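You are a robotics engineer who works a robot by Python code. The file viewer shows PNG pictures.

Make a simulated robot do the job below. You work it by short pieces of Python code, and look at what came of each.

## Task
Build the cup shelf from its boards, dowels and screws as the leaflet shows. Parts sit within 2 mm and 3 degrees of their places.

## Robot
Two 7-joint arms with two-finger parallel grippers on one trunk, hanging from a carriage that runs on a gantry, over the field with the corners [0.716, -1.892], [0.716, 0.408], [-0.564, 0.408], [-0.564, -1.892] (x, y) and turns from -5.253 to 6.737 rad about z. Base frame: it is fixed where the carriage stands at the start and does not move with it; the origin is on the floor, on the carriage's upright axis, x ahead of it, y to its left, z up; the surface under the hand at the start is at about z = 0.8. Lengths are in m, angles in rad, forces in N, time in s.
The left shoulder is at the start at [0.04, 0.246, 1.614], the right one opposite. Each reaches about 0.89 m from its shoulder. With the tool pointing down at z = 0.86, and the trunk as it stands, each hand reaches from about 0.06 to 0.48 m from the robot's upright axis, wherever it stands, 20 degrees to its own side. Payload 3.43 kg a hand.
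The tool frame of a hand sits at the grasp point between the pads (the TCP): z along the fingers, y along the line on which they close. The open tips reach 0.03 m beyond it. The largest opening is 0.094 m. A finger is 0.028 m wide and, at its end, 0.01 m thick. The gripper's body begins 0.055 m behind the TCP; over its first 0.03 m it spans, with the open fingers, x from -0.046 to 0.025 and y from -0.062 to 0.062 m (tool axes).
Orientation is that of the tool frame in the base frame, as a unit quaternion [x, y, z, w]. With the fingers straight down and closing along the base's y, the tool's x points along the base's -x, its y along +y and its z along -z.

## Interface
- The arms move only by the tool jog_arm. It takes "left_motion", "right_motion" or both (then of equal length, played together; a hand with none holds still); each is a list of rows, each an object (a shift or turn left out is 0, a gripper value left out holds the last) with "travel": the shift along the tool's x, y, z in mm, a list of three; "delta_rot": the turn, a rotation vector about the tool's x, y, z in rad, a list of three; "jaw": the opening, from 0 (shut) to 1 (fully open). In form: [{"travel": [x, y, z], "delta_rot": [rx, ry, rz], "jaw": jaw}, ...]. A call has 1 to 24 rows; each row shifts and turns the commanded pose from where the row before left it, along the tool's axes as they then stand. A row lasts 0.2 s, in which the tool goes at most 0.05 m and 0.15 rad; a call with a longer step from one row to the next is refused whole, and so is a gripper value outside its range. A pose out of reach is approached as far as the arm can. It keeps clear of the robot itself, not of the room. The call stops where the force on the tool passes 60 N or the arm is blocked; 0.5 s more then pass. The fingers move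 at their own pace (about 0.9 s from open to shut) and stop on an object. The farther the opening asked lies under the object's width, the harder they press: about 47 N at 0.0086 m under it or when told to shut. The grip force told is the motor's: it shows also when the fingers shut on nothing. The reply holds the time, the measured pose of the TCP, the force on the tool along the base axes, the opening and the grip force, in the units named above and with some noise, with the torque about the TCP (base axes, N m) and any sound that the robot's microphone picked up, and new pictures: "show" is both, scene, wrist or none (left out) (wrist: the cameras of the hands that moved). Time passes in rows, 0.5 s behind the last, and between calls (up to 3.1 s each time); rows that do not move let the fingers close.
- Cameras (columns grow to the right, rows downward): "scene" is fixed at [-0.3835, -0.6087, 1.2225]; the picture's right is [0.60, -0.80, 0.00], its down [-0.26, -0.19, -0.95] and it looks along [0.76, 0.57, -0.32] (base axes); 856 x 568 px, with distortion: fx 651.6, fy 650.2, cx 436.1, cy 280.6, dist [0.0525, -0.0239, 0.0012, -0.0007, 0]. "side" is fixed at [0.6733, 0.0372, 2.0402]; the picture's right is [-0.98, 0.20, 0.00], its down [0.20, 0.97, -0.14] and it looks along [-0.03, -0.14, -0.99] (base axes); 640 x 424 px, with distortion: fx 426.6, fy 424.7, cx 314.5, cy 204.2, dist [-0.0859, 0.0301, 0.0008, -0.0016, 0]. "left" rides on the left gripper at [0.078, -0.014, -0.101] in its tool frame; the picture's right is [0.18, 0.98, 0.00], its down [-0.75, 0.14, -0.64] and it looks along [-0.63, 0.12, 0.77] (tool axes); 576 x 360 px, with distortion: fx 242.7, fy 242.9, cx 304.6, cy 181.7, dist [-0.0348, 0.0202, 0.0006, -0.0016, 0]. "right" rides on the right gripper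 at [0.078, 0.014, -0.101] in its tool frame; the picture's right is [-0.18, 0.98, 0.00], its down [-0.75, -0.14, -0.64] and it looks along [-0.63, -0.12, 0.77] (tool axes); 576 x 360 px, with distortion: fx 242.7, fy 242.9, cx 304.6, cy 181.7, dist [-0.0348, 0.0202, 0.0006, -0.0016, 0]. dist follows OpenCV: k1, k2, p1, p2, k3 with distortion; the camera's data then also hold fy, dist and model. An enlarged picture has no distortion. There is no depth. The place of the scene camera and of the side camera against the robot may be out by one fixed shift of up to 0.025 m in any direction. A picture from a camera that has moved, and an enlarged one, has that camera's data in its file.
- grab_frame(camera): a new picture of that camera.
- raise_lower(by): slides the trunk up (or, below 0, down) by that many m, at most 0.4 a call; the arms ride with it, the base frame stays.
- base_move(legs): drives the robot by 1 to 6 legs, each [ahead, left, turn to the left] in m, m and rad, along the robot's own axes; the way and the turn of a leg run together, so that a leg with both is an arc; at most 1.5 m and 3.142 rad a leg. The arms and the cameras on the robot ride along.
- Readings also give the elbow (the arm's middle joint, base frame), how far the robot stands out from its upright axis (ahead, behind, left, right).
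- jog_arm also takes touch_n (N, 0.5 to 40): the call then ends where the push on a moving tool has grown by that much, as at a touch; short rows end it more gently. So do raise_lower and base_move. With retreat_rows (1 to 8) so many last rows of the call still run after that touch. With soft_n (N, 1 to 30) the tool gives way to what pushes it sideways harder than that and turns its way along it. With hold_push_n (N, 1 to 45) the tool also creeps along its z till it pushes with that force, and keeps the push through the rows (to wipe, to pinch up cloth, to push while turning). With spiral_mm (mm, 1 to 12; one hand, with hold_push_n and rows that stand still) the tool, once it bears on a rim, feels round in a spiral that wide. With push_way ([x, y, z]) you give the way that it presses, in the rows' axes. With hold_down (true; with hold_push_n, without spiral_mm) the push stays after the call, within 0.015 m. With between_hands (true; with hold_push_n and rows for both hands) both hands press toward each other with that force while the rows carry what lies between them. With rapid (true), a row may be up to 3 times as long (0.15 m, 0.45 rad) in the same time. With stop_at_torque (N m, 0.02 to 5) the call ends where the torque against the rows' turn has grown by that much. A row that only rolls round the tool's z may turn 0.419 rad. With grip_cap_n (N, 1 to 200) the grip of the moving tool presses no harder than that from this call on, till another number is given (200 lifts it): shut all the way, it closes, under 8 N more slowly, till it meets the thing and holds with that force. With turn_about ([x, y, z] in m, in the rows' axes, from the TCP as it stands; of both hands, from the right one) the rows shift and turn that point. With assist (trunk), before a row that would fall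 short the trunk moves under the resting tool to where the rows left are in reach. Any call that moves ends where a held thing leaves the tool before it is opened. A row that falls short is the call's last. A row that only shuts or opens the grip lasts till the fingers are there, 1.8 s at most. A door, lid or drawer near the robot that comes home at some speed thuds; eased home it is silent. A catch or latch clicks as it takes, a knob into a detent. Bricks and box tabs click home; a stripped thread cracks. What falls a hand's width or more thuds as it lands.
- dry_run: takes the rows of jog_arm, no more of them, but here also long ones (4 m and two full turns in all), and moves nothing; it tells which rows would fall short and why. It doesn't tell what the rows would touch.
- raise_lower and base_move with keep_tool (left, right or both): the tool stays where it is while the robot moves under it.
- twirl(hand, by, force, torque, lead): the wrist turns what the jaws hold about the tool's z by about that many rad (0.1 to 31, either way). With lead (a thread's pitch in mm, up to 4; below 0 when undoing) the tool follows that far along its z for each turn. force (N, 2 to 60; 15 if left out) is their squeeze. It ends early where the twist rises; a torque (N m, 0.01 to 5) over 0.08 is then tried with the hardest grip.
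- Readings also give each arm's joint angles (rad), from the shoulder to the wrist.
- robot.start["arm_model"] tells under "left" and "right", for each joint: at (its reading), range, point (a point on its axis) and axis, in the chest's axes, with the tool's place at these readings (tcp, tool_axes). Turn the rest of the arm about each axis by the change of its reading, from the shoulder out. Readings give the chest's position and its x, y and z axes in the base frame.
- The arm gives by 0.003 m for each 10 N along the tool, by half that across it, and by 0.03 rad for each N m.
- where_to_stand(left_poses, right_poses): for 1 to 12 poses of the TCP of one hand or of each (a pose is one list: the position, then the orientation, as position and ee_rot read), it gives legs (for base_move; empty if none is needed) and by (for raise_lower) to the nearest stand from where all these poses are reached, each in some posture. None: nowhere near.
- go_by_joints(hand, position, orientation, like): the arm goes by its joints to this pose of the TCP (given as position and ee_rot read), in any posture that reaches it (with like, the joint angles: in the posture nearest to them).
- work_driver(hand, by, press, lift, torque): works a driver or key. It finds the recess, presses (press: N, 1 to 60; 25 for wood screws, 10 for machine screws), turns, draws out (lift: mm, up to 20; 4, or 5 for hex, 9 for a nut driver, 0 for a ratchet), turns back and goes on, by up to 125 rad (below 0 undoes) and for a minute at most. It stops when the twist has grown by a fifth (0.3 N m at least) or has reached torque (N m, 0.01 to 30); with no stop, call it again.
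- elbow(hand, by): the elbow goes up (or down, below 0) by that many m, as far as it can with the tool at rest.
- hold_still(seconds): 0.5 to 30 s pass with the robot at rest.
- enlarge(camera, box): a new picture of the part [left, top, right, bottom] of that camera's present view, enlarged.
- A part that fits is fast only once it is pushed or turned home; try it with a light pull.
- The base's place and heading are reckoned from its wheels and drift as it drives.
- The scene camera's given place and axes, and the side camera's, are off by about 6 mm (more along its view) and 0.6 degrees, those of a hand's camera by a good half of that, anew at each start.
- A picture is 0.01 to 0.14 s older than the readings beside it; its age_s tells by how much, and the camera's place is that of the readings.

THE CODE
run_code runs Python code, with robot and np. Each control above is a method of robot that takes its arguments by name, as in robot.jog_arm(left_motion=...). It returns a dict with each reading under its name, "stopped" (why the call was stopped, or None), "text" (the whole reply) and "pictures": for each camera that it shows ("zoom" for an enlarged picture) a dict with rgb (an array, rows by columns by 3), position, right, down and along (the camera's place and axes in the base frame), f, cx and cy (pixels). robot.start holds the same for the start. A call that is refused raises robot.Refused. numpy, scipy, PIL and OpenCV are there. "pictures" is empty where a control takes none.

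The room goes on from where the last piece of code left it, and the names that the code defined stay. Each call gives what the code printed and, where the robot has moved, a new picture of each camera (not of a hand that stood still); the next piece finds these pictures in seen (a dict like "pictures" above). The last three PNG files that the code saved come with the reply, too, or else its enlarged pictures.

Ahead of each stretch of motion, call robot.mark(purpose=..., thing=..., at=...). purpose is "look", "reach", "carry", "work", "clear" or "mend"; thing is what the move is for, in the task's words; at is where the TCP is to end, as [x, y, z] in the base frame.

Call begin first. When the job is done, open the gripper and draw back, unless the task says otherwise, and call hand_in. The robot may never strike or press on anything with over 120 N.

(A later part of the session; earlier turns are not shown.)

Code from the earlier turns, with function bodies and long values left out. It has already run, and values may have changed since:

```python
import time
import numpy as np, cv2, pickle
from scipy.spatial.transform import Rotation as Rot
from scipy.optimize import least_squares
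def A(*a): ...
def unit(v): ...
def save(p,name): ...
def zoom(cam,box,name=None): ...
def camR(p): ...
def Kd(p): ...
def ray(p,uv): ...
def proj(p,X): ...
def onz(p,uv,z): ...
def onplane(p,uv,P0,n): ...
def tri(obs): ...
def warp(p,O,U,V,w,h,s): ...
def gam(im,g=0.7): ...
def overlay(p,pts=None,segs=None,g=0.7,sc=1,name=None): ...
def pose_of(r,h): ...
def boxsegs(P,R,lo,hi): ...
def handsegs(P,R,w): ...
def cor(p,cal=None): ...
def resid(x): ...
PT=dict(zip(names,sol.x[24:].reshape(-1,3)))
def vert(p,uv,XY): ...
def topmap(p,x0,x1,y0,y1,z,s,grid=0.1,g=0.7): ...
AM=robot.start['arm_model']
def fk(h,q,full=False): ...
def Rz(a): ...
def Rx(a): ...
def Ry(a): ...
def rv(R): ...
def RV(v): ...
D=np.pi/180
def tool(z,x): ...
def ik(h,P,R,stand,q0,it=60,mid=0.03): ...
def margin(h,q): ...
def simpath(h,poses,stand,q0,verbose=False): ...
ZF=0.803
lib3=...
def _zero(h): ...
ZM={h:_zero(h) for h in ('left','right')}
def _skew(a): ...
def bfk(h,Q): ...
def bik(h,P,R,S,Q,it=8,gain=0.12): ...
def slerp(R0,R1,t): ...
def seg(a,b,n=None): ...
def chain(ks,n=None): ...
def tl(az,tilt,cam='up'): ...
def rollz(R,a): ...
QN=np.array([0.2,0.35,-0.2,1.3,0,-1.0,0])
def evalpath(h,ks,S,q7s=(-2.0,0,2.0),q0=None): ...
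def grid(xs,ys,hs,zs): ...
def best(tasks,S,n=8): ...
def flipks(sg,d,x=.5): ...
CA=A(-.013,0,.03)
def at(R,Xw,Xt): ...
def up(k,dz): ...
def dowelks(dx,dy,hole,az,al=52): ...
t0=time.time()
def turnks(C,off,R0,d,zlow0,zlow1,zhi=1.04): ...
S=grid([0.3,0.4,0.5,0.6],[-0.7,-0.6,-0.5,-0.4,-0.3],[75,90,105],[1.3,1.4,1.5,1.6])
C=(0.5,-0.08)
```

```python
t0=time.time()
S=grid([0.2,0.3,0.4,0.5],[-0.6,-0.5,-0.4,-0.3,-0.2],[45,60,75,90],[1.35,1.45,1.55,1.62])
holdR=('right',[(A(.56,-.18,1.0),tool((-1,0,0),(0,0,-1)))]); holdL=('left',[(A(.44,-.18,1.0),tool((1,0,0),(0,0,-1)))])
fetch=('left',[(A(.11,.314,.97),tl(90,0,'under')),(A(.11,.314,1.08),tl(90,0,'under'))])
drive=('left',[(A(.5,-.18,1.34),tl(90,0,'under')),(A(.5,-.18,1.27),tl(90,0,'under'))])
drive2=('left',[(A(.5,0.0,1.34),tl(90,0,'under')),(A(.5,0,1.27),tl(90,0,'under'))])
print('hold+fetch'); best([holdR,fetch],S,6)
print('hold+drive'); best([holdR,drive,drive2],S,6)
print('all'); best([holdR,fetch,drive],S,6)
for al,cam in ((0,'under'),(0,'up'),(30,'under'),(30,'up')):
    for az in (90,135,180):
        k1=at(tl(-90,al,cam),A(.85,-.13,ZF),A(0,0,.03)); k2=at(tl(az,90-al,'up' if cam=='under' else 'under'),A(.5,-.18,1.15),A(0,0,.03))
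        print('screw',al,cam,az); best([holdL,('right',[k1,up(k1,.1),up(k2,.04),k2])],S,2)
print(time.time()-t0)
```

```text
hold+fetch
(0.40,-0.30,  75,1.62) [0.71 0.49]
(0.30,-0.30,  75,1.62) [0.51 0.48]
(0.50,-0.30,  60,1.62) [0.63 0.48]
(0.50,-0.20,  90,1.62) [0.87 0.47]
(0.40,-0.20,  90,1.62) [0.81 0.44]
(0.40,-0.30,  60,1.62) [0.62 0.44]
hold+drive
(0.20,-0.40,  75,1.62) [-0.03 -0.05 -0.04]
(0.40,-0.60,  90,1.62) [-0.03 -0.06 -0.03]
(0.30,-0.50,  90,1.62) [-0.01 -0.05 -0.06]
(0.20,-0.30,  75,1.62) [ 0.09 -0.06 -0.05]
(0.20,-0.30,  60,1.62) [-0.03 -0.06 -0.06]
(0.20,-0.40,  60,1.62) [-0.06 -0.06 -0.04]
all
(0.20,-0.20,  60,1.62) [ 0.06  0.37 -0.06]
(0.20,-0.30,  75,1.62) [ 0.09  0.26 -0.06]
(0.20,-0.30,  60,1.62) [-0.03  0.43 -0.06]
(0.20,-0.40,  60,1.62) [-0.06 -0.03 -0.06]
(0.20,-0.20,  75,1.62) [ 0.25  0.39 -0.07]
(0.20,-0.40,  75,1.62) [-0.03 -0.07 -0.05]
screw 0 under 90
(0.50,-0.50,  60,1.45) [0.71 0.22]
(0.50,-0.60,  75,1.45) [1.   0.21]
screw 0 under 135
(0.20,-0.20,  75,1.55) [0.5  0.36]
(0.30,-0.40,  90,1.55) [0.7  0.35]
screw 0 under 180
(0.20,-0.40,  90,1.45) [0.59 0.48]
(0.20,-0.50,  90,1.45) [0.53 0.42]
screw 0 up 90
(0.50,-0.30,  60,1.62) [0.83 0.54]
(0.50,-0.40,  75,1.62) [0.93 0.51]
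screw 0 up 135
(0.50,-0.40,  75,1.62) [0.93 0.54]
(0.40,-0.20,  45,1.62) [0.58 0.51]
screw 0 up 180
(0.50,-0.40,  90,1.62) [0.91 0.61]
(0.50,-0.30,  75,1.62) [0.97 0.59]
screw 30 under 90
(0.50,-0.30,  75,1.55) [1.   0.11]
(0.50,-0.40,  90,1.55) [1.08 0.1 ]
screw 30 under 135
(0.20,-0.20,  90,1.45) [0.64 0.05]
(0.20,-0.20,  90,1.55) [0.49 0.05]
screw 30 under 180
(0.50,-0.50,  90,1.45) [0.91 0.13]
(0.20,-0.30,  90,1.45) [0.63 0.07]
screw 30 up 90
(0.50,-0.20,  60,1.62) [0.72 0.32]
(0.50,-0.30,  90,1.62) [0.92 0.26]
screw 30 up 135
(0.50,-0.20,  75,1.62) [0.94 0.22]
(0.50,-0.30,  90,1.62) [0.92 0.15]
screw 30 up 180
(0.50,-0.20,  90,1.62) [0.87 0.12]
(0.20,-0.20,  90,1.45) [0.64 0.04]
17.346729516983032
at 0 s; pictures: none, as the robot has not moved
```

```python
t0=time.time()
rng=np.random.default_rng(0)
def anyik(h,P,R,S,n=12,it=50):
    S=np.atleast_2d(S); rg=np.array(AM[h]['range']); SS=np.repeat(S,n,0)
    Q=rng.uniform(rg[:,0]*0.6,rg[:,1]*0.6,(len(SS),7)); Q[:,3]=rng.uniform(0.6,2,len(SS))
    Q,e,mm,W=bik(h,P,R,SS,Q,it=it); sc=np.where(e>0.002,-e,mm).reshape(-1,n); b=sc.argmax(1)
    return sc.max(1),Q.reshape(-1,n,7)[np.arange(len(S)),b]
xs=np.arange(0.2,0.76,0.08); ys=np.arange(-0.3,0.61,0.15)
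for z in (1.2,1.24,1.28):
    S=np.array([(-x,-y,0,1.625) for y in ys for x in xs])
    sc,Q=anyik('left',A(0,0,z),tl(0,0,'under'),S)
    print('z',z,'cols ahead',xs,'rows left',ys); print(np.round(sc.reshape(len(ys),len(xs)),2))
    print(Q.reshape(len(ys),len(xs),7)[2,1:6])
print(time.time()-t0)
```

```text
z 1.2 cols ahead [0.2  0.28 0.36 0.44 0.52 0.6  0.68 0.76] rows left [-0.3  -0.15  0.    0.15  0.3   0.45  0.6 ]
[[-0.04 -0.06 -0.08 -0.1  -0.12 -0.24 -0.21 -0.24]
 [ 0.08  0.11  0.14  0.03 -0.03 -0.07 -0.1  -0.16]
 [ 0.07  0.22  0.07  0.11  0.21  0.15 -0.02 -0.09]
 [ 0.1   0.09  0.07  0.25  0.27  0.27  0.33 -0.06]
 [ 0.07  0.21  0.06  0.27  0.29  0.25  0.52 -0.05]
 [ 0.25  0.39  0.23  0.28  0.28  0.33 -0.01 -0.08]
 [ 0.62  0.7   0.27  0.21  0.35  0.19 -0.07 -0.14]]
[[ 1.5981  0.0029 -2.151   1.9989 -1.023  -0.2041 -2.7822]
 [ 0.0733 -0.0231 -0.6883  1.8669  0.0804 -1.9392  0.6129]
 [ 0.244  -0.1043 -0.6006  1.6306  0.1686 -1.8944  0.4462]
 [ 1.3932  0.0314 -1.8307  1.0998 -1.2549 -0.04    2.6559]
 [ 0.7319 -0.2539 -0.233   0.854  -0.5036 -1.6275  0.8446]]
z 1.24 cols ahead [0.2  0.28 0.36 0.44 0.52 0.6  0.68 0.76] rows left [-0.3  -0.15  0.    0.15  0.3   0.45  0.6 ]
[[-0.05 -0.06 -0.08 -0.1  -0.12 -0.18 -0.2  -0.23]
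 [-0.01 -0.    0.06  0.08 -0.02 -0.08 -0.09 -0.14]
 [-0.02  0.29  0.11  0.04  0.1   0.2  -0.01 -0.08]
 [-0.01  0.02  0.02  0.19  0.26  0.26  0.35 -0.05]
 [-0.02  0.15  0.21  0.25  0.27  0.26  0.44 -0.04]
 [ 0.17  0.32  0.31  0.24  0.26  0.22  0.34 -0.07]
 [ 0.55  0.69  0.43  0.18  0.23  0.47 -0.06 -0.13]]
[[ 1.7062  0.0103 -2.107   2.0788 -1.0341 -0.1281 -2.7165]
 [ 1.8098  0.0018 -2.2255  1.8891 -0.8811  0.0398 -2.8925]
 [ 1.4605  0.152  -1.8016  1.5478 -1.3207 -0.1033  2.966 ]
 [ 0.4648 -0.1884 -0.5022  1.4059  0.2113 -1.9073  0.3296]
 [ 1.4833 -0.2047 -2.0387  0.5873 -1.2366  0.319   2.4372]]
z 1.28 cols ahead [0.2  0.28 0.36 0.44 0.52 0.6  0.68 0.76] rows left [-0.3  -0.15  0.    0.15  0.3   0.45  0.6 ]
[[-0.06 -0.07 -0.09 -0.1  -0.12 -0.14 -0.2  -0.23]
 [-0.04  0.04  0.04  0.05 -0.01 -0.05 -0.09 -0.13]
 [-0.05 -0.05  0.14  0.03  0.19  0.22  0.06 -0.08]
 [-0.03  0.06 -0.01 -0.04  0.25  0.25  0.34 -0.04]
 [-0.04  0.07  0.19  0.23  0.25  0.25  0.26 -0.03]
 [-0.02  0.27  0.16  0.25  0.21  0.24  0.42 -0.06]
 [ 0.44  0.56  0.58  0.25  0.19  0.39 -0.04 -0.12]]
[[ 0.0154  0.1813 -0.9221  2.2126  0.2623 -1.9871  0.7061]
 [ 1.9034  0.0265 -2.1801  1.9494 -0.9017  0.1062 -2.8579]
 [ 1.9769 -0.0573 -2.3543  1.7172 -0.726   0.2976 -2.9737]
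 [ 1.5996  0.0618 -1.8875  1.2696 -1.2772  0.1197  2.7915]
 [ 1.5859 -0.1599 -2.0497  0.7256 -1.2484  0.3643  2.5123]]
1.378021478652954
at 0 s; pictures: none, as the robot has not moved
```

```python
t0=time.time()
Cw=A(.5,-.12,0)
S=grid(np.arange(0.2,0.72,0.05),np.arange(-0.75,-0.24,0.05),[45,60,75,90,105,120,135],[1.62])
def show(r,S,n=8):
    r=np.array(r); o=np.argsort(-r.min(0))[:n]
    for i in o: print('(%.2f,%.2f,%4.0f,%.2f)'%(S[i,0],S[i,1],S[i,2]/D,S[i,3]),np.round(r[:,i],2))
dL,QdL=anyik('left',Cw+A(0,0,1.25),tl(90,0,'under'),S,n=8)
dR,QdR=anyik('right',Cw+A(0,0,1.25),tl(90,0,'under'),S,n=8)
for inc,z in ((0,1.0),(0,1.05),(30,1.02)):
    hR,_=anyik('right',Cw+A(.05,0,z),tl(180,90-inc,'under'),S,n=4); hL,_=anyik('left',Cw+A(-.05,0,z),tl(0,90-inc,'under'),S,n=4)
    print('incline',inc,z,'left drives'); show([dL,hR],S,5); print('   right drives'); show([dR,hL],S,3)
print(time.time()-t0)
```

```text
incline 0 1.0 left drives
(0.40,-0.40,  75,1.62) [0.38 0.4 ]
(0.70,-0.40, 135,1.62) [0.3 0.8]
(0.70,-0.35, 135,1.62) [0.3  0.77]
(0.40,-0.35,  75,1.62) [0.3  0.64]
(0.70,-0.45, 120,1.62) [0.29 0.67]
   right drives
(0.60,-0.40, 105,1.62) [0.38 0.39]
(0.20,-0.40,  45,1.62) [0.33 0.62]
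(0.20,-0.35,  45,1.62) [0.33 0.58]
incline 0 1.05 left drives
(0.40,-0.40,  75,1.62) [0.38 0.75]
(0.35,-0.35,  60,1.62) [0.37 0.52]
(0.50,-0.45,  75,1.62) [0.32 0.64]
(0.35,-0.45,  75,1.62) [0.31 0.52]
(0.30,-0.35,  60,1.62) [0.3  0.43]
   right drives
(0.60,-0.40, 105,1.62) [0.38 0.75]
(0.65,-0.40, 120,1.62) [0.38 0.41]
(0.65,-0.35, 120,1.62) [0.37 0.56]
incline 30 1.02 left drives
(0.30,-0.40,  60,1.62) [0.38 0.7 ]
(0.40,-0.40,  75,1.62) [0.38 0.84]
(0.35,-0.35,  60,1.62) [0.37 0.51]
(0.30,-0.35,  45,1.62) [0.37 0.44]
(0.30,-0.30,  45,1.62) [0.36 0.57]
   right drives
(0.70,-0.45, 120,1.62) [0.4  0.48]
(0.60,-0.40, 105,1.62) [0.38 0.92]
(0.65,-0.40, 120,1.62) [0.38 0.61]
12.91924524307251
at 0 s; pictures: none, as the robot has not moved
```

```python
for i in range(4):
    p=robot.grab_frame(camera='left')['pictures']['left']; print(p['position'],p['along'],p['right'],p['age_s'])
for i in range(3):
    p=zoom('left',[200,80,420,220]); print(p['position'],p['along'],p['f'],p['cx'],p['cy'])
r=robot.dry_run(left_motion=[{'travel':[0,0,200]}]); print(r['text']); print(r.keys())
r=robot.where_to_stand(right_poses=[[0.47,-0.30,0.807]+list(Rot.from_matrix(tool((0,1,0),(1,0,0))).as_quat())]); print(r['text'])
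for h in ('left','right'):
    p=robot.start['pictures'][h]; P,R=pose_of(robot.start,h)
    print(h,R.T@(p['position']-P)); print(R.T@camR(p))
```

```text
[0.3754 0.0833 1.1716] [ 0.6315  0.1195 -0.7661] [-0.1853  0.9827  0.0006] 0.037
[0.3754 0.0833 1.1716] [ 0.6315  0.1195 -0.7661] [-0.1853  0.9827  0.0006] 0.037
[0.3754 0.0833 1.1716] [ 0.6315  0.1195 -0.7661] [-0.1853  0.9827  0.0006] 0.037
[0.3754 0.0833 1.1716] [ 0.6315  0.1195 -0.7661] [-0.1853  0.9827  0.0006] 0.037
[0.3754 0.0833 1.1716] [ 0.6315  0.1195 -0.7661] 614.4 273.2 260.5
[0.3754 0.0833 1.1716] [ 0.6315  0.1195 -0.7661] 614.4 273.2 260.5
[0.3754 0.0833 1.1716] [ 0.6315  0.1195 -0.7661] 614.4 273.2 260.5
left hand would fall short: row 1 (row 1: the arm is stretched; short by 0.004 m and 0.0 rad; the last pose is in reach with the trunk moved by -0.1 m; with assist the robot looks for a place from which the rows are in reach)
dict_keys(['stopped', 'text', 'left hand would fall short', 'pictures'])
legs: []
by: -0.6
left [ 0.0762 -0.0145 -0.1019]
[[ 0.1833 -0.7545 -0.6302]
 [ 0.9831  0.1414  0.1167]
 [ 0.001  -0.6409  0.7676]]
right [ 0.0784  0.0141 -0.1029]
[[-0.1863 -0.7542 -0.6296]
 [ 0.9825 -0.1456 -0.1163]
 [-0.0039 -0.6403  0.7681]]
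at 0 s; pictures: scene, side, 043_zoom.png, 044_zoom.png, 045_zoom.png
```

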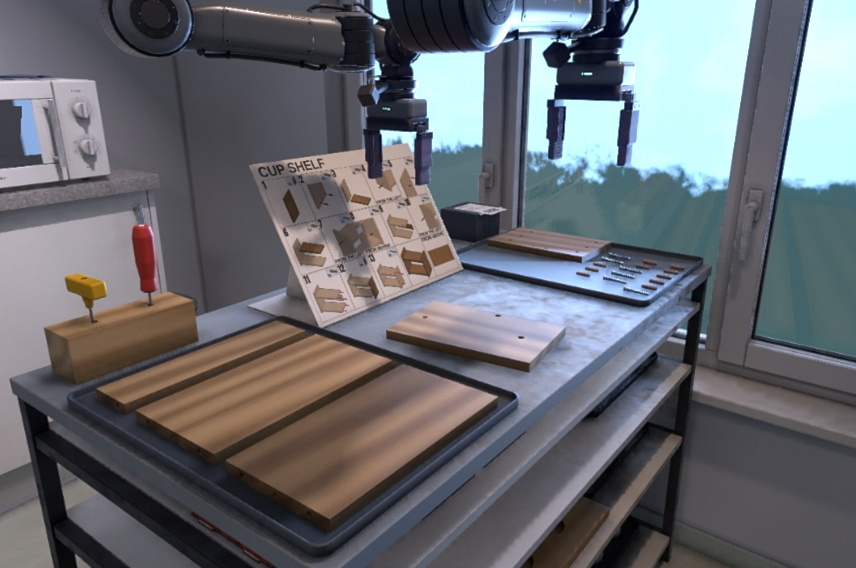

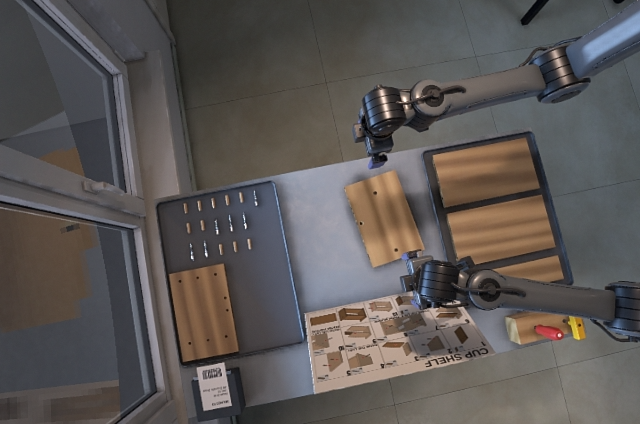

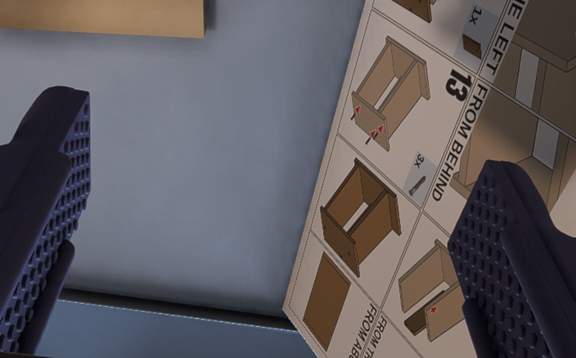

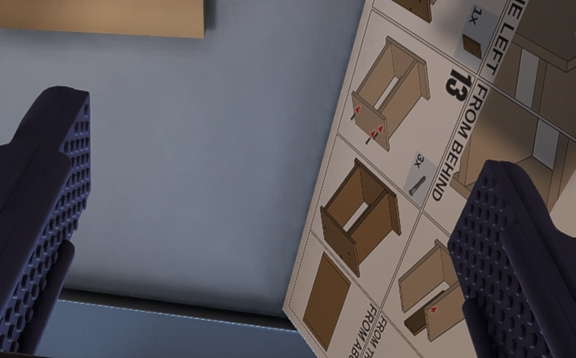

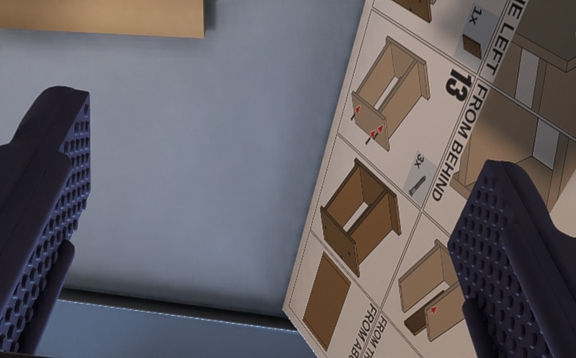

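```python
t0=time.time()
S=grid([0.2,0.3,0.4,0.5],[-0.7,-0.6,-0.5,-0.4],[45,60,75,90],[1.25,1.32,1.4])
xc=0.44
tasks=[('right',flipks(1,1,xc)),('right',dowelks(.85,-.215,(xc+.052,-.09,.815),90)),('right',dowelks(.89,-.215,(xc-.052,-.09,.815),90)),
       ('left',[(A(xc+.052,-.09,.90),tl(60,0,'under')),(A(xc+.052,-.09,.85),tl(60,0,'under'))])]
r=best(tasks,S,8)
print('without flip'); show(r[1:],S,5)
print('shelf lift')
S=grid([0.0,0.1,0.2,0.3,0.4],[-0.8,-0.7,-0.6,-0.5],[75,90,105,120],[1.25,1.32,1.4])
Rv=tl(90,0,'under')
tasks=[('left',[(A(-.05,-.147,.9),Rv),(A(-.05,-.147,.836),Rv),(A(-.05,-.23,.85),Rv)]),('right',[(A(.278,-.147,.9),Rv),(A(.278,-.147,.836),Rv),(A(.278,-.23,.85),Rv)])]
for sg in (1,-1):
    Rg=tool((0,1,0),(sg,0,0)); tasks.append(('left',[(A(.113-sg*.05,-.36,.822),Rg),(A(.113-sg*.05,-.295,.822),Rg),(A(.113-sg*.05,-.295,.9),Rg)]))
r=best(tasks,S,8)
print(time.time()-t0)
```

```text
(0.20,-0.40,  45,1.40) [0.53 0.5  0.54 0.3 ]
(0.30,-0.50,  60,1.40) [0.51 0.37 0.29 0.3 ]
(0.30,-0.40,  60,1.40) [0.39 0.42 0.39 0.27]
(0.30,-0.40,  45,1.40) [0.48 0.46 0.38 0.26]
(0.40,-0.40,  75,1.40) [0.29 0.33 0.26 0.27]
(0.40,-0.40,  60,1.40) [0.36 0.39 0.24 0.27]
(0.40,-0.40,  45,1.40) [0.43 0.35 0.23 0.3 ]
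(0.30,-0.50,  45,1.40) [0.56 0.3  0.23 0.27]
without flip
(0.20,-0.40,  45,1.40) [0.5  0.54 0.3 ]
(0.30,-0.50,  60,1.40) [0.37 0.29 0.3 ]
(0.30,-0.40,  60,1.40) [0.42 0.39 0.27]
(0.30,-0.40,  45,1.40) [0.46 0.38 0.26]
(0.40,-0.40,  75,1.40) [0.33 0.26 0.27]
shelf lift
(0.30,-0.70, 105,1.40) [0.38 0.32 0.55 0.43]
(0.20,-0.50, 120,1.40) [0.29 0.34 0.61 0.46]
(0.30,-0.50, 120,1.40) [0.3  0.28 0.62 0.66]
(0.30,-0.60, 105,1.40) [0.33 0.28 0.64 0.53]
(0.40,-0.50, 105,1.40) [0.28 0.28 0.43 0.55]
(0.40,-0.60, 120,1.40) [0.36 0.28 0.69 0.68]
(0.30,-0.50,  90,1.40) [0.27 0.27 0.32 0.41]
(0.20,-0.50, 105,1.40) [0.27 0.28 0.52 0.37]
4.063337087631226
at 0 s; pictures: none, as the robot has not moved
```

```python
lib4 = r'''
HS=('left','right')
if 'LAST' not in globals():
    LAST=robot.start; LOG=[]; EST={h:pose_of(robot.start,h) for h in HS}
def stand_now(r=None):
    r=r or LAST; c=r['chest position']; ax=r['chest axes'][0]
    return (c[0],c[1],np.arctan2(ax[1],ax[0]),c[2])
def fkw(h,r=None):
    r=r or LAST; s=stand_now(r); P,R=fk(h,r[h+'_joint angles']); return Rz(s[2])@P+A(s[0],s[1],s[3]),Rz(s[2])@R
def note(r,exp=None,quiet=False):
    """keep the readings; blend them with the pose that was expected"""
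    global LAST
    LAST=r; LOG.append({k:v for k,v in r.items() if k!='pictures'})
    for h in HS:
        P,R=pose_of(r,h); e=(exp or {}).get(h)
        s=''
        if e is not None:
            dp=P-e[0]; dr=rv(R@e[1].T); s=' off %s mm %s mrad'%(np.round(dp*1e3,1),np.round(dr*1e3))
            if np.linalg.norm(dp)<0.002 and np.linalg.norm(dr)<0.009: P=e[0]+0.5*dp; R=RV(0.5*dr)@e[1]
        EST[h]=(P,R)
        if not quiet: print(h[0].upper(),np.round(P,4),'F',r[h+'_wrist_force'],'T',r[h+'_wrist_torque'],'w',r[h+'_grip_width'],r[h+'_grip_force'],'q',np.round(r[h+'_joint angles'],2),s)
    extra=[l for l in r['text'].split('\n') if not l.startswith(('left_','right_','time','trunk travel','robot x','stands out','chest'))]
    if not quiet or r['stopped']: print('t',r['time'],'stand',np.round(stand_now(),3),'stopped:',r['stopped'],extra)
    return r
def K(P,R=None,v=0.2,w=0.65,jaw=None,T=None):
    if isinstance(P,tuple) and R is None: P,R=P
    return dict(P=None if P is None else np.asarray(P,float),R=R,v=v,w=w,jaw=jaw,T=T)
def timeline(start,keys):
    ts=[0.];ps=[start];js=[None]
    for k in keys:
        P=ps[-1][0] if k['P'] is None else k['P']; R=ps[-1][1] if k['R'] is None else k['R']
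        dr=ps[-1][1].T@R; a=rv(dr)
        T=max(np.linalg.norm(P-ps[-1][0])/k['v'],np.linalg.norm(a)/k['w'],k['T'] or 0,1e-3)
        ts.append(ts[-1]+T); ps.append((P,R)); js.append(k['jaw'])
    return np.array(ts),ps,js
def sample(start,keys,blend=0.5,n=None):
    ts,ps,js=timeline(start,keys)
    n0=int(np.ceil((ts[-1]+blend)/0.2-1e-6)); n=max(n or 0,n0)
    ts=ts*(n*0.2-blend)/ts[-1]
    def lin(t):
        t=min(max(t,0),ts[-1]); i=min(max(np.searchsorted(ts,t),1),len(ts)-1); u=(t-ts[i-1])/(ts[i]-ts[i-1])
        return ps[i-1][0]+(ps[i][0]-ps[i-1][0])*u,slerp(ps[i-1][1],ps[i][1],u),i
    out=[];jw=[]
    for k in range(1,n+1):
        t=k*0.2; L=[lin(t-b) for b in np.linspace(0,blend,7 if blend else 1)]
        out.append((np.mean([l[0] for l in L],0),Rot.from_matrix([l[1] for l in L]).mean().as_matrix()))
        jw.append(js[lin(t-blend/2-0.1)[2]])
    out[-1]=ps[-1]
    return out,jw
def torows(start,poses,jw=None):
    rows=[];P0,R0=start
    for i,(P,R) in enumerate(poses):
        d={'travel':[round(float(x),3) for x in R0.T@(P-P0)*1000],'delta_rot':[round(float(x),6) for x in rv(R0.T@R)]}
        if jw is not None and jw[i] is not None: d['jaw']=float(jw[i])
        rows.append(d); P0,R0=P,R
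    return rows
def plan(left=None,right=None,blend=0.5,sync=True):
    ks={h:k for h,k in (('left',left),('right',right)) if k}
    sm={h:sample(EST[h],k,blend) for h,k in ks.items()}; n=max(len(s[0]) for s in sm.values())
    for h in sm:
        if len(sm[h][0])<n:
            if sync: sm[h]=sample(EST[h],ks[h],blend,n)
            else: m=n-len(sm[h][0]); sm[h]=(sm[h][0]+[sm[h][0][-1]]*m,sm[h][1]+[None]*m)
    return sm
def dry(sm):
    n=len(next(iter(sm.values()))[0]); st=int(np.ceil(n/24)); idx=list(range(n-1,-1,-st))[::-1]
    r=robot.dry_run(**{h+'_motion':torows(EST[h],[s[0][i] for i in idx]) for h,s in sm.items()})
    return r['text']
def play(sm,quiet=False,check=True,**kw):
    n=len(next(iter(sm.values()))[0])
    if check:
        t=dry(sm)
        if 'short' in t: print('DRY:',t); raise RuntimeError('would fall short')
    nc=int(np.ceil(n/24)); cuts=np.linspace(0,n,nc+1).round().astype(int)
    rows={h:torows(EST[h],s[0],s[1]) for h,s in sm.items()}
    for a,b in zip(cuts[:-1],cuts[1:]):
        exp={h:(sm[h][0][b-1] if h in sm else EST[h]) for h in HS}
        r=robot.jog_arm(**{h+'_motion':rows[h][a:b] for h in sm},**kw)
        note(r,exp,quiet=quiet or (b<n and not r['stopped']))
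        if r['stopped']: break
    return r
def go(left=None,right=None,blend=0.5,sync=True,**kw): return play(plan(left,right,blend,sync),**kw)
def grip(h,jaw,n=1,**kw):
    r=robot.jog_arm(**{h+'_motion':[{'jaw':jaw}]+[{}]*(n-1)},**kw); return note(r,dict(EST))
def mark(purpose,thing,at): robot.mark(purpose=purpose,thing=thing,at=[round(float(x),4) for x in at])
def lift(by,**kw):
    exp={h:(EST[h][0]+A(0,0,by),EST[h][1]) if kw.get('keep_tool') not in (h,'both') else EST[h] for h in HS}
    return note(robot.raise_lower(by=float(by),**kw),exp)
def legto(x,y,hd):
    s=stand_now(); th=hd*D-s[2]; th=(th+np.pi)%(2*np.pi)-np.pi; d=(Rz(-s[2])@A(x-s[0],y-s[1],0))[:2]
    if abs(th)>1e-4: d=np.linalg.solve(np.array([[np.sin(th),np.cos(th)-1],[1-np.cos(th),np.sin(th)]])/th,d)
    return [float(d[0]),float(d[1]),float(th)]
def drive(x,y,hd,**kw):
    l=legto(x,y,hd); print('leg',np.round(l,3)); return note(robot.base_move(legs=[l],**kw))
def ride(k,frm,to):
    """where a pose k, planned for the stand frm, is while the robot is at the stand to"""
    R=Rz(to[2]-frm[2]); return R@(k[0]-A(frm[0],frm[1],frm[3]))+A(to[0],to[1],to[3]),R@k[1]
def pic(cam):
    p=dict(robot.grab_frame(camera=cam)['pictures'][cam]); p['cam']=cam; return p
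'''
open('lib4.py','w').write(lib4); exec(lib4)
ST1=(0.25,-0.43,50*D,1.404)
nL=unit(A(-0.130,0.991,0)); midL=(PT['L_c2']+PT['L_c3'])/2
RpL=tl(97.5,0,'under'); pre=A(*(midL+nL*0.026)[:2],1.07)
RgR=tool((0,1,0),(1,0,0))
kR=ride((A(.45,-.385,.93),RgR),ST1,(0,0,0,1.614)); print(pre,kR)
sm=plan(left=[K(pre,RpL)],right=[K(kR)]); print(len(sm['left'][0]),dry(sm))
sc,Q,W=evalpath('right',[EST['right'],kR],[stand_now()],q0=LAST['right_joint angles']); print(sc,Q[-1],W[-1,0,[3,4,5]])
sc,Q,W=evalpath('right',[(A(.45,-.385,.93),RgR)]+flipks(1,1,.45),[ST1],q0=Q[-1,0]); print(sc,Q[::4,0])
```

```text
[0.4265 0.0785 1.07  ] (array([ 0.163 , -0.1243,  1.14  ]), array([[ 0.6428,  0.    ,  0.766 ],
       [-0.766 ,  0.    ,  0.6428],
       [ 0.    , -1.    ,  0.    ]]))
22 every row is in reach
[0.2714] [[-0.3787  0.845  -1.3035  1.7848  0.8728  0.6061 -1.199 ]] [[-0.0433 -0.4788  1.3807]
 [-0.0422 -0.2754  1.1814]
 [ 0.0175 -0.2464  1.14  ]]
[0.5024] [[-0.5211  0.8137 -1.0911  1.8033  0.7012  0.6502 -1.2751]
 [-0.3115  0.4157 -0.9962  1.2286  0.5175  0.8021 -1.234 ]
 [-0.4681  0.6344 -0.9296  1.7677  0.4352  0.5441 -0.9345]
 [-0.5504  0.5808 -0.7879  1.776   0.2863  0.5628 -0.1108]
 [-0.6075  0.5298 -0.6801  1.7803  0.1627  0.5723  0.725 ]
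 [-0.6495  0.4815 -0.5926  1.7821  0.0552  0.5762  1.5688]]
at 0 s; pictures: scene, side
```

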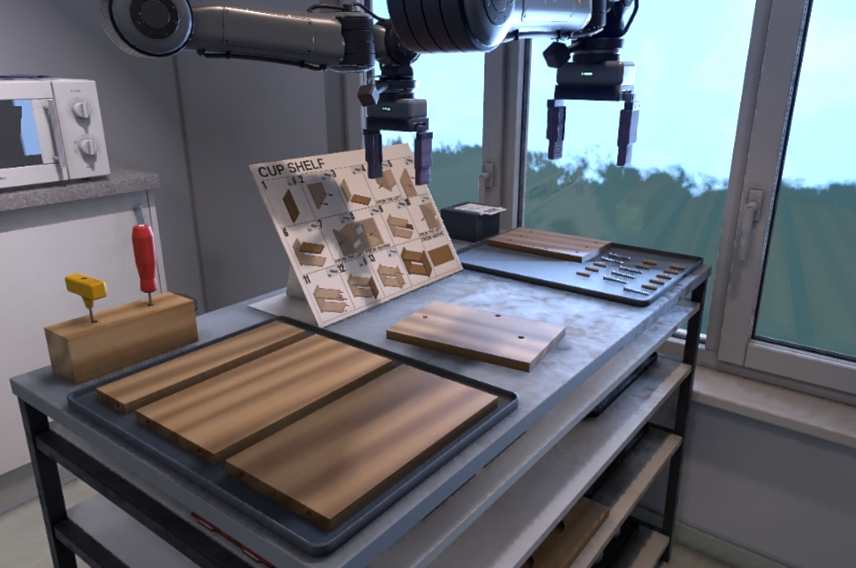

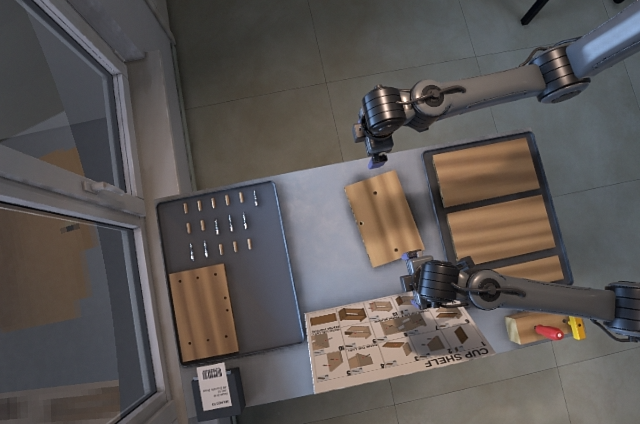

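```python
mark('reach','left side board',[pre[0],pre[1],0.86])
r=play(sm)
pA=pic('left'); zA=zoom('left',[150,0,450,188]); rA=LAST
r=lift(-0.21)
pB=pic('left'); rB=LAST
fB=zoom('scene',[330,215,500,330]); 
overlay(cor(fB),segs=handsegs(*EST['left'],.094),name='a.png')
save(zA,'b.png')
```

```text
L [0.4273 0.0785 1.0701] F [0.3, 0.1, 0.5] T [0.03, 0.01, 0.02] w 0.094 0.0 q [ 0.13 -0.06 -0.55  1.45  0.81 -1.6   1.44]  off [1.7 0.1 0.1] mm [-4.  1. -6.] mrad
R [ 0.1615 -0.126   1.1413] F [-0.2, -0.2, -0.2] T [-0.01, -0.01, 0.0] w 0.094 0.1 q [-0.05  0.84 -1.78  1.75  1.2   0.47 -1.07]  off [-1.5 -1.7  1.3] mm [-2.  6.  2.] mrad
t 4.8 stand [0.    0.001 0.    1.614] stopped: None ["left joints allow a turn about the tool's z of: [6.283, -1.222]", "right joints allow a turn about the tool's z of: [4.887, -1.92]"]
L [0.4279 0.0781 0.8607] F [-0.4, 0.0, -0.5] T [0.0, 0.02, 0.0] w 0.094 0.0 q [ 0.13 -0.06 -0.55  1.45  0.8  -1.6   1.45]  off [ 1.2 -0.8  1.2] mm [-1.  2. -6.] mrad
R [ 0.1622 -0.1259  0.9316] F [0.0, -0.8, -0.8] T [0.01, 0.0, 0.02] w 0.094 0.1 q [-0.05  0.84 -1.78  1.74  1.2   0.47 -1.07]  off [1.4 0.3 0.5] mm [ 4. -2. -1.] mrad
t 7.8 stand [0.001 0.    0.    1.402] stopped: None []
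at 8 s; pictures: scene, right, left, side, a.png, b.png
```

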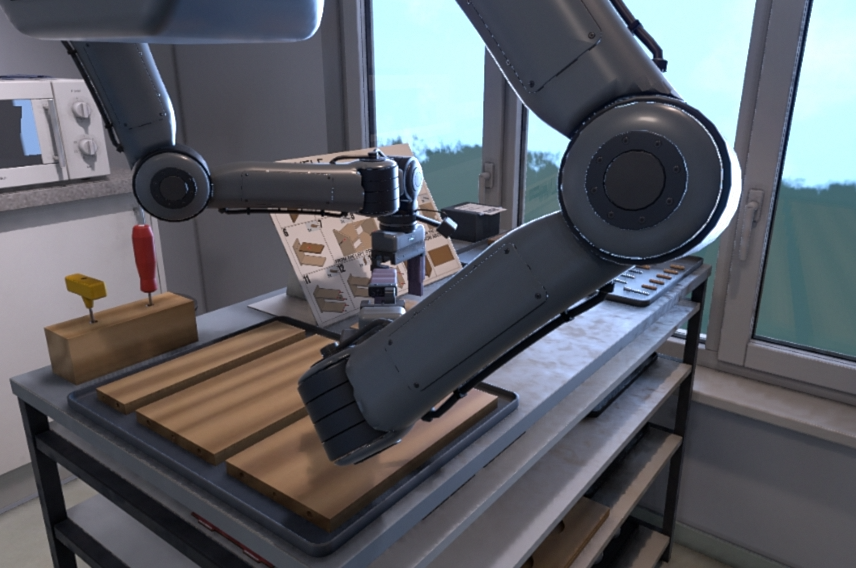

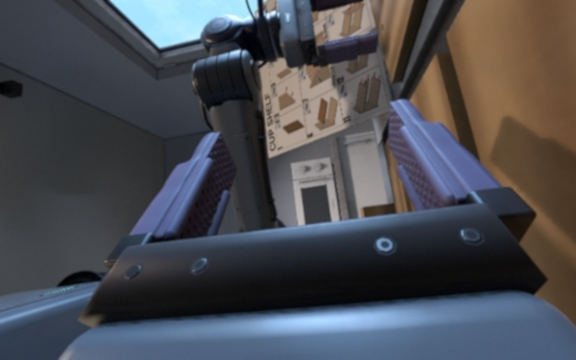

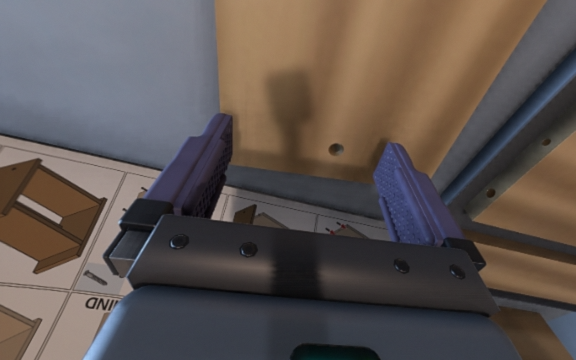

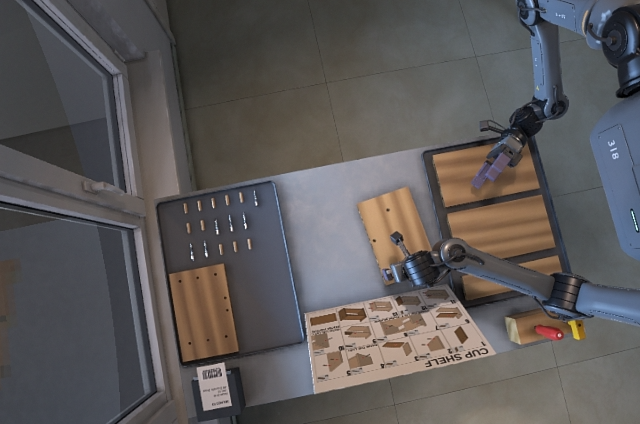

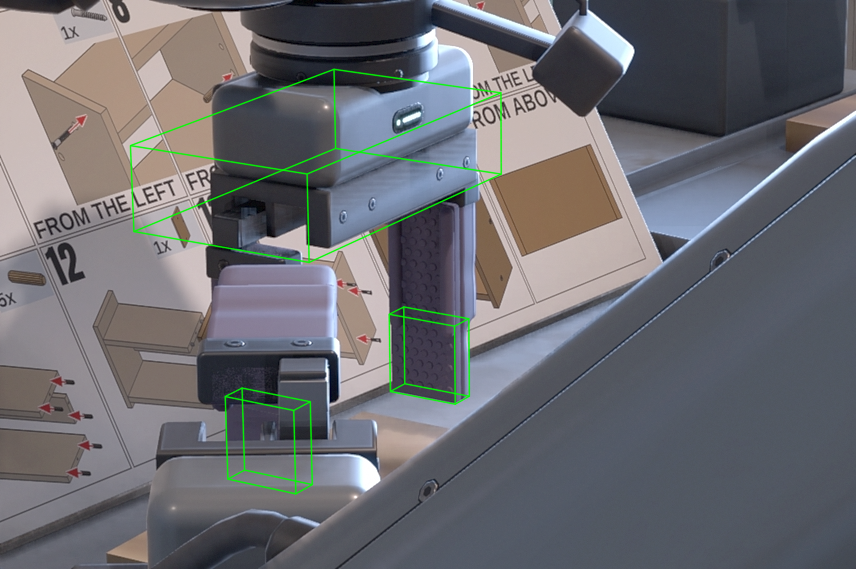

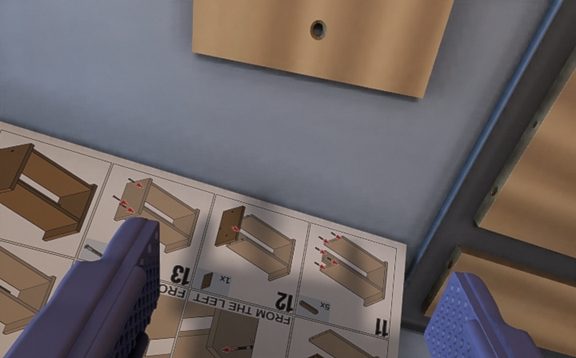

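```python
Lc=[PT[k] for k in ('L_c1','L_c2','L_c3','L_c4')]; Ls=[(Lc[i],Lc[(i+1)%4]) for i in range(4)]; Lh=[PT[k] for k in ('L_hT','L_hB','L_hR')]
sN=zoom('side',[310,170,490,290])
a=overlay(cor(pA),Lh,Ls); b=overlay(cor(pB),Lh,Ls)
save(np.hstack([a,b]),'a.png'); overlay(cor(sN),Lh,Ls,name='b.png');
print(r['text'])
```

```text
time: 7.8
left_position: [0.4285, 0.0777, 0.8613]
left_ee_rot: [0.749, -0.663, 0.0, 0.002]
left_wrist_force: [-0.4, 0.0, -0.5]
left_wrist_torque: [0.0, 0.02, 0.0]
left_grip_width: 0.094
left_grip_force: 0.0
left_joint angles: [0.133, -0.061, -0.552, 1.45, 0.798, -1.602, 1.45]
left_elbow: [0.1107, 0.2112, 1.0716]
right_position: [0.1629, -0.1257, 0.9318]
right_ee_rot: [-0.641, 0.3, -0.297, 0.641]
right_wrist_force: [0.0, -0.8, -0.8]
right_wrist_torque: [0.01, 0.0, 0.02]
right_grip_width: 0.094
right_grip_force: 0.1
right_joint angles: [-0.049, 0.841, -1.78, 1.745, 1.203, 0.473, -1.066]
right_elbow: [0.0193, -0.4783, 1.1564]
trunk travel left (down, up): [-0.557, 0.224]
robot x, y, heading: [-0.0042, -0.003, 0.001]
stands out: [0.491, 0.102, 0.31, 0.554]
chest position: [0.001, 0.0005, 1.4023]
chest axes: [[1.0, 0.0, 0.0001], [0.0, 1.0, -0.0001], [-0.0001, 0.0001, 1.0]]
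at 8 s; pictures: a.png, b.png
```

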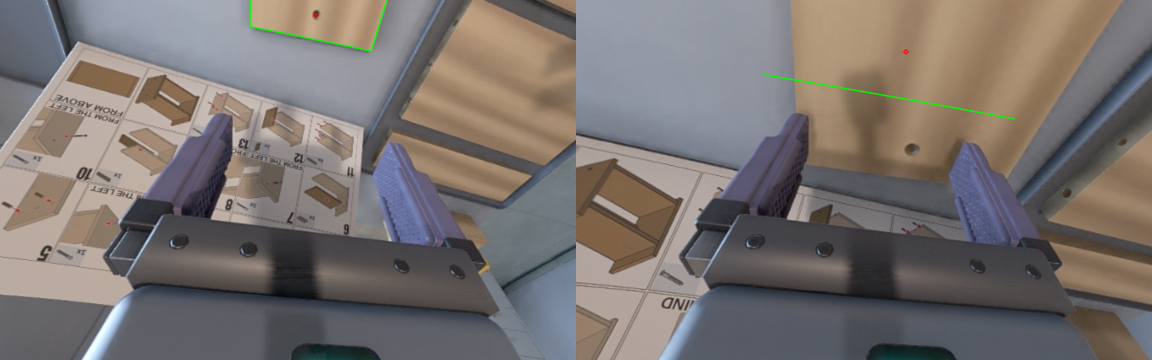

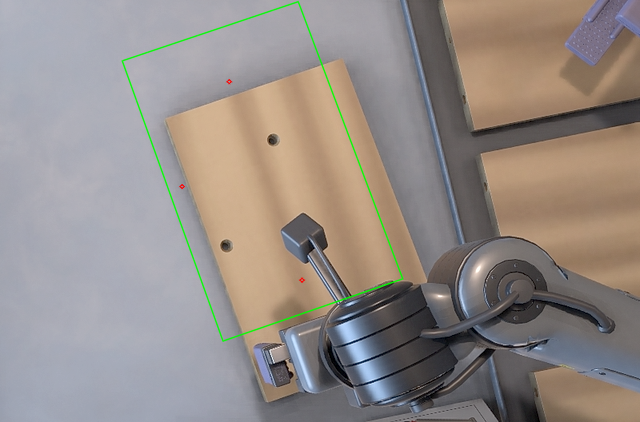

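```python
lib5 = r'''
from scipy import ndimage as ndi
def circle(p,X,r,n=(0,0,1),search=0.004,s=0.0001,dr=0.0,ret_im=False):
    """centre of a round rim of radius r near X, in the plane through X with normal n"""
    p=cor(p); n=unit(n); U=unit(np.cross([0,1,0],n)) if abs(n[1])<0.9 else A(1,0,0); V=np.cross(U,n)
    m=int((r+search+0.002)/s); im=warp(p,np.asarray(X)-m*s*(U+V),U,V,2*m+1,2*m+1,s)
    g=np.log(im.astype(float)+12); sg=max(1.2,0.5*np.linalg.norm(X-p['position'])/p['f']/s)
    gx=ndi.gaussian_filter(g,(sg,sg,0),order=(0,1,0)); gy=ndi.gaussian_filter(g,(sg,sg,0),order=(1,0,0))
    k=int(search/s); bestv=None
    for rr in ([r] if not dr else np.arange(r-dr,r+dr+1e-9,s)):
        sc=np.zeros((2*k+1,2*k+1))
        for a in np.linspace(0,2*np.pi,48,endpoint=False):
            c,sn=np.cos(a),np.sin(a); G=np.sqrt(np.sqrt(((gx*c+gy*sn)**2).sum(2)))
            M=np.float32([[1,0,-(m-k+rr/s*c)],[0,1,-(m-k+rr/s*sn)]]); sc+=cv2.warpAffine(G,M,(2*k+1,2*k+1))
        j,i=np.unravel_index(sc.argmax(),sc.shape)
        if bestv is None or sc.max()>bestv[0]: bestv=(sc.max(),i-k,j-k,rr)
    _,i,j,rr=bestv; C=np.asarray(X)+s*(i*U+j*V)
    if ret_im:
        im=gam(im,0.7).copy(); cv2.circle(im,(int(m+i),int(m+j)),int(round(rr/s)),(0,255,0),1,cv2.LINE_AA); cv2.circle(im,(m,m),1,(255,0,0),-1)
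        return C,rr,im
    return C
def edgepts(p,a,b,search,n=30,trim=0.04,thr=0.02):
    """strongest edge across the projected segment a-b, per sample"""
    im=np.log(np.asarray(p['rgb'],float)+12); H,W=im.shape[:2]
    t=np.linspace(trim,1-trim,n); X=a+(b-a)*t[:,None]
    Xc=(X-p['position'])@camR(p); ok=(Xc[:,2]>0.02)&(np.abs(Xc[:,:2]).max(1)<1.6*Xc[:,2])
    out=[]
    if not ok.any(): return out
    uv=proj(p,X); tg=proj(p,X+unit(b-a)*1e-4)-uv; tg/=np.linalg.norm(tg,axis=1)[:,None]+1e-12
    for i in np.where(ok)[0]:
        sp=max(2.5,search*p['f']/Xc[i,2]); nn=A(-tg[i,1],tg[i,0]); d=np.arange(-sp-2,sp+2.01,0.25)
        q=uv[i]+d[:,None,None]*nn+np.arange(-2,3)[None,:,None]*tg[i]
        if q[...,0].min()<1 or q[...,1].min()<1 or q[...,0].max()>W-2 or q[...,1].max()>H-2: continue
        pr=cv2.remap(im.astype(np.float32),q[...,0].astype(np.float32),q[...,1].astype(np.float32),cv2.INTER_LINEAR).mean(1)
        pr=np.c_[pr,1.5*(pr[:,0]-pr[:,2])]
        G=np.linalg.norm(ndi.gaussian_filter1d(pr,3,axis=0,order=1),axis=1)*4; G[:8]=0; G[-8:]=0; j=G.argmax()
        if G[j]<thr or j<=8 or j>=len(d)-9: continue
        off=0.5*(G[j-1]-G[j+1])/(G[j-1]-2*G[j]+G[j+1])
        out.append((t[i],uv[i]+(d[j]+0.25*off)*nn,nn,Xc[i,2]/p['f']))
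    return out
def fit_edges(views,P,R,dof='xyw',searches=(0.004,0.002,0.001),prior=None,verbose=True):
    """views: [(picture,[(a,b) in the body's axes])]; dof: letters of xyz (shift) and uvw (turn), base axes"""
    idx=['xyzuvw'.index(c) for c in dof]; P=np.array(P,float); R=np.array(R)
    views=[(cor(p),s) for p,s in views]
    for sr in searches:
        data=[]
        for p,ss in views:
            e=[(np.asarray(a)+(np.asarray(b)-np.asarray(a))*t,uv,nn,mp) for a,b in ss for t,uv,nn,mp in edgepts(p,P+R@a,P+R@b,sr)]
            if e: data.append((p,)+tuple(np.array(x) for x in zip(*e)))
        def f(x):
            d=np.zeros(6); d[idx]=x; Pn=P+d[:3]; Rn=RV(d[3:])@R
            return np.concatenate([((proj(p,Xb@Rn.T+Pn)-uv)*nn).sum(1) for p,Xb,uv,nn,mp in data]+[x*5])
        s=least_squares(f,np.zeros(len(idx)),loss='cauchy',f_scale=0.7,x_scale=0.001)
        d=np.zeros(6); d[idx]=s.x; P=P+d[:3]; R=RV(d[3:])@R
    if verbose: print('fit',P,'rpy',np.round(Rot.from_matrix(R).as_euler('xyz',degrees=True),2),'n',len(s.fun),'inl',(np.abs(s.fun)<1).mean().round(2),'med px',np.median(np.abs(s.fun)).round(2))
    return P,R
def rect(w,l,z=0):
    c=[A(-w/2,-l/2,z),A(w/2,-l/2,z),A(w/2,l/2,z),A(-w/2,l/2,z)]; return [(c[i],c[(i+1)%4]) for i in range(4)]
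def world(P,R,segs): return [(P+R@a,P+R@b) for a,b in segs]
def zoomat(cam,X,half,name=None):
    """enlarge round the point X; half: half the width in m"""
    p=cor(pic(cam)); u,v=proj(p,X); H,W=p['rgb'].shape[:2]
    hw=max(half*p['f']/np.linalg.norm(X-p['position']),W/12.); hw=min(hw,W/2.); hh=hw*H/W
    u=np.clip(u,hw,W-hw); v=np.clip(v,hh,H-hh)
    return zoom(cam,[u-hw,v-hh,u+hw,v+hh],name)
'''
open('lib5.py','w').write(lib5); exec(lib5)
zB=zoom('left',[190,20,480,210])
c=onz(cor(sN),[(166,119),(342,59)],0.8147); yaw=np.arctan2(*(c[0]-c[1])[1::-1]); print(c,yaw/D)
P0=c.mean(0)+Rz(yaw)@A(0,0.125,0)
PLb,RLb=fit_edges([(sN,rect(.16,.25))],P0,Rz(yaw))
P2,R2=fit_edges([(zB,rect(.16,.25))],PLb,RLb)
print('corners',[PLb+RLb@a for a,b in rect(.16,.25)])
overlay(cor(sN),segs=world(PLb,RLb,rect(.16,.25)),name='a.png'); overlay(cor(zB),segs=world(PLb,RLb,rect(.16,.25))+handsegs(*EST['left'],.094)[:24],name='b.png');
```

```text
[[ 0.5161 -0.1281  0.8147]
 [ 0.3578 -0.1492  0.8147]] 7.602250694481171
fit [ 0.4205 -0.0159  0.8147] rpy [0.   0.   7.71] n 100 inl 0.81 med px 0.51
fit [ 0.4201 -0.0129  0.8147] rpy [0.  0.  7.8] n 42 inl 0.88 med px 0.11
corners [array([ 0.358 , -0.1505,  0.8147]), array([ 0.5165, -0.1291,  0.8147]), array([0.483 , 0.1187, 0.8147]), array([0.3244, 0.0972, 0.8147])]
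at 8 s; pictures: a.png, b.png
```

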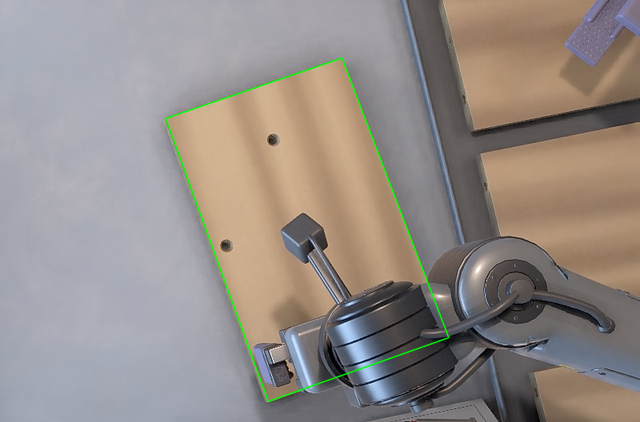

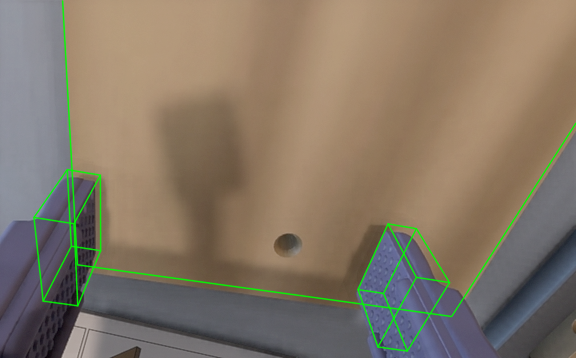

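```python
Pt=PLb+RLb@A(0,0.093,0); Rt=tl(97.7,0,'under')
mark('reach','left side board',[Pt[0],Pt[1],0.845])
r=go(left=[K(A(Pt[0],Pt[1],0.851),Rt,v=0.06)],blend=0.2,quiet=True)
r=go(left=[K(A(Pt[0],Pt[1],0.838),Rt,v=0.012)],blend=0,touch_n=4)
pC=pic('left'); zC=zoom('left',[190,20,480,210]); rC=LAST
print(fkw('left')[0])
```

```text
L [0.4083 0.0765 0.8467] F [0.5, 0.0, 0.1] T [-0.01, 0.03, 0.0] w 0.094 0.0 q [ 0.08 -0.06 -0.56  1.47  0.82 -1.56  1.46]  off [0.3 0.3 8.7] mm [-1. -7.  7.] mrad
R [ 0.1626 -0.1255  0.9315] F [0.7, 0.9, 0.0] T [-0.04, -0.02, 0.01] w 0.094 0.2 q [-0.05  0.84 -1.78  1.74  1.2   0.47 -1.07]  off [ 0.2  0.3 -0.1] mm [ 1. -0. -0.] mrad
t 10.2 stand [0.001 0.001 0.    1.402] stopped: stopped in row 4 (left hand): the force on the tool changed by as much as was asked; the commanded pose now lies on the row's line, as far along as the tool got ["left joints allow a turn about the tool's z of: [6.283, -1.047]", "stopped in row 4 (left hand): the force on the tool changed by as much as was asked; the commanded pose now lies on the row's line, as far along as the tool got"]
[0.4089 0.0773 0.8447]
at 10 s; pictures: scene, left, side, 066_zoom.png
```

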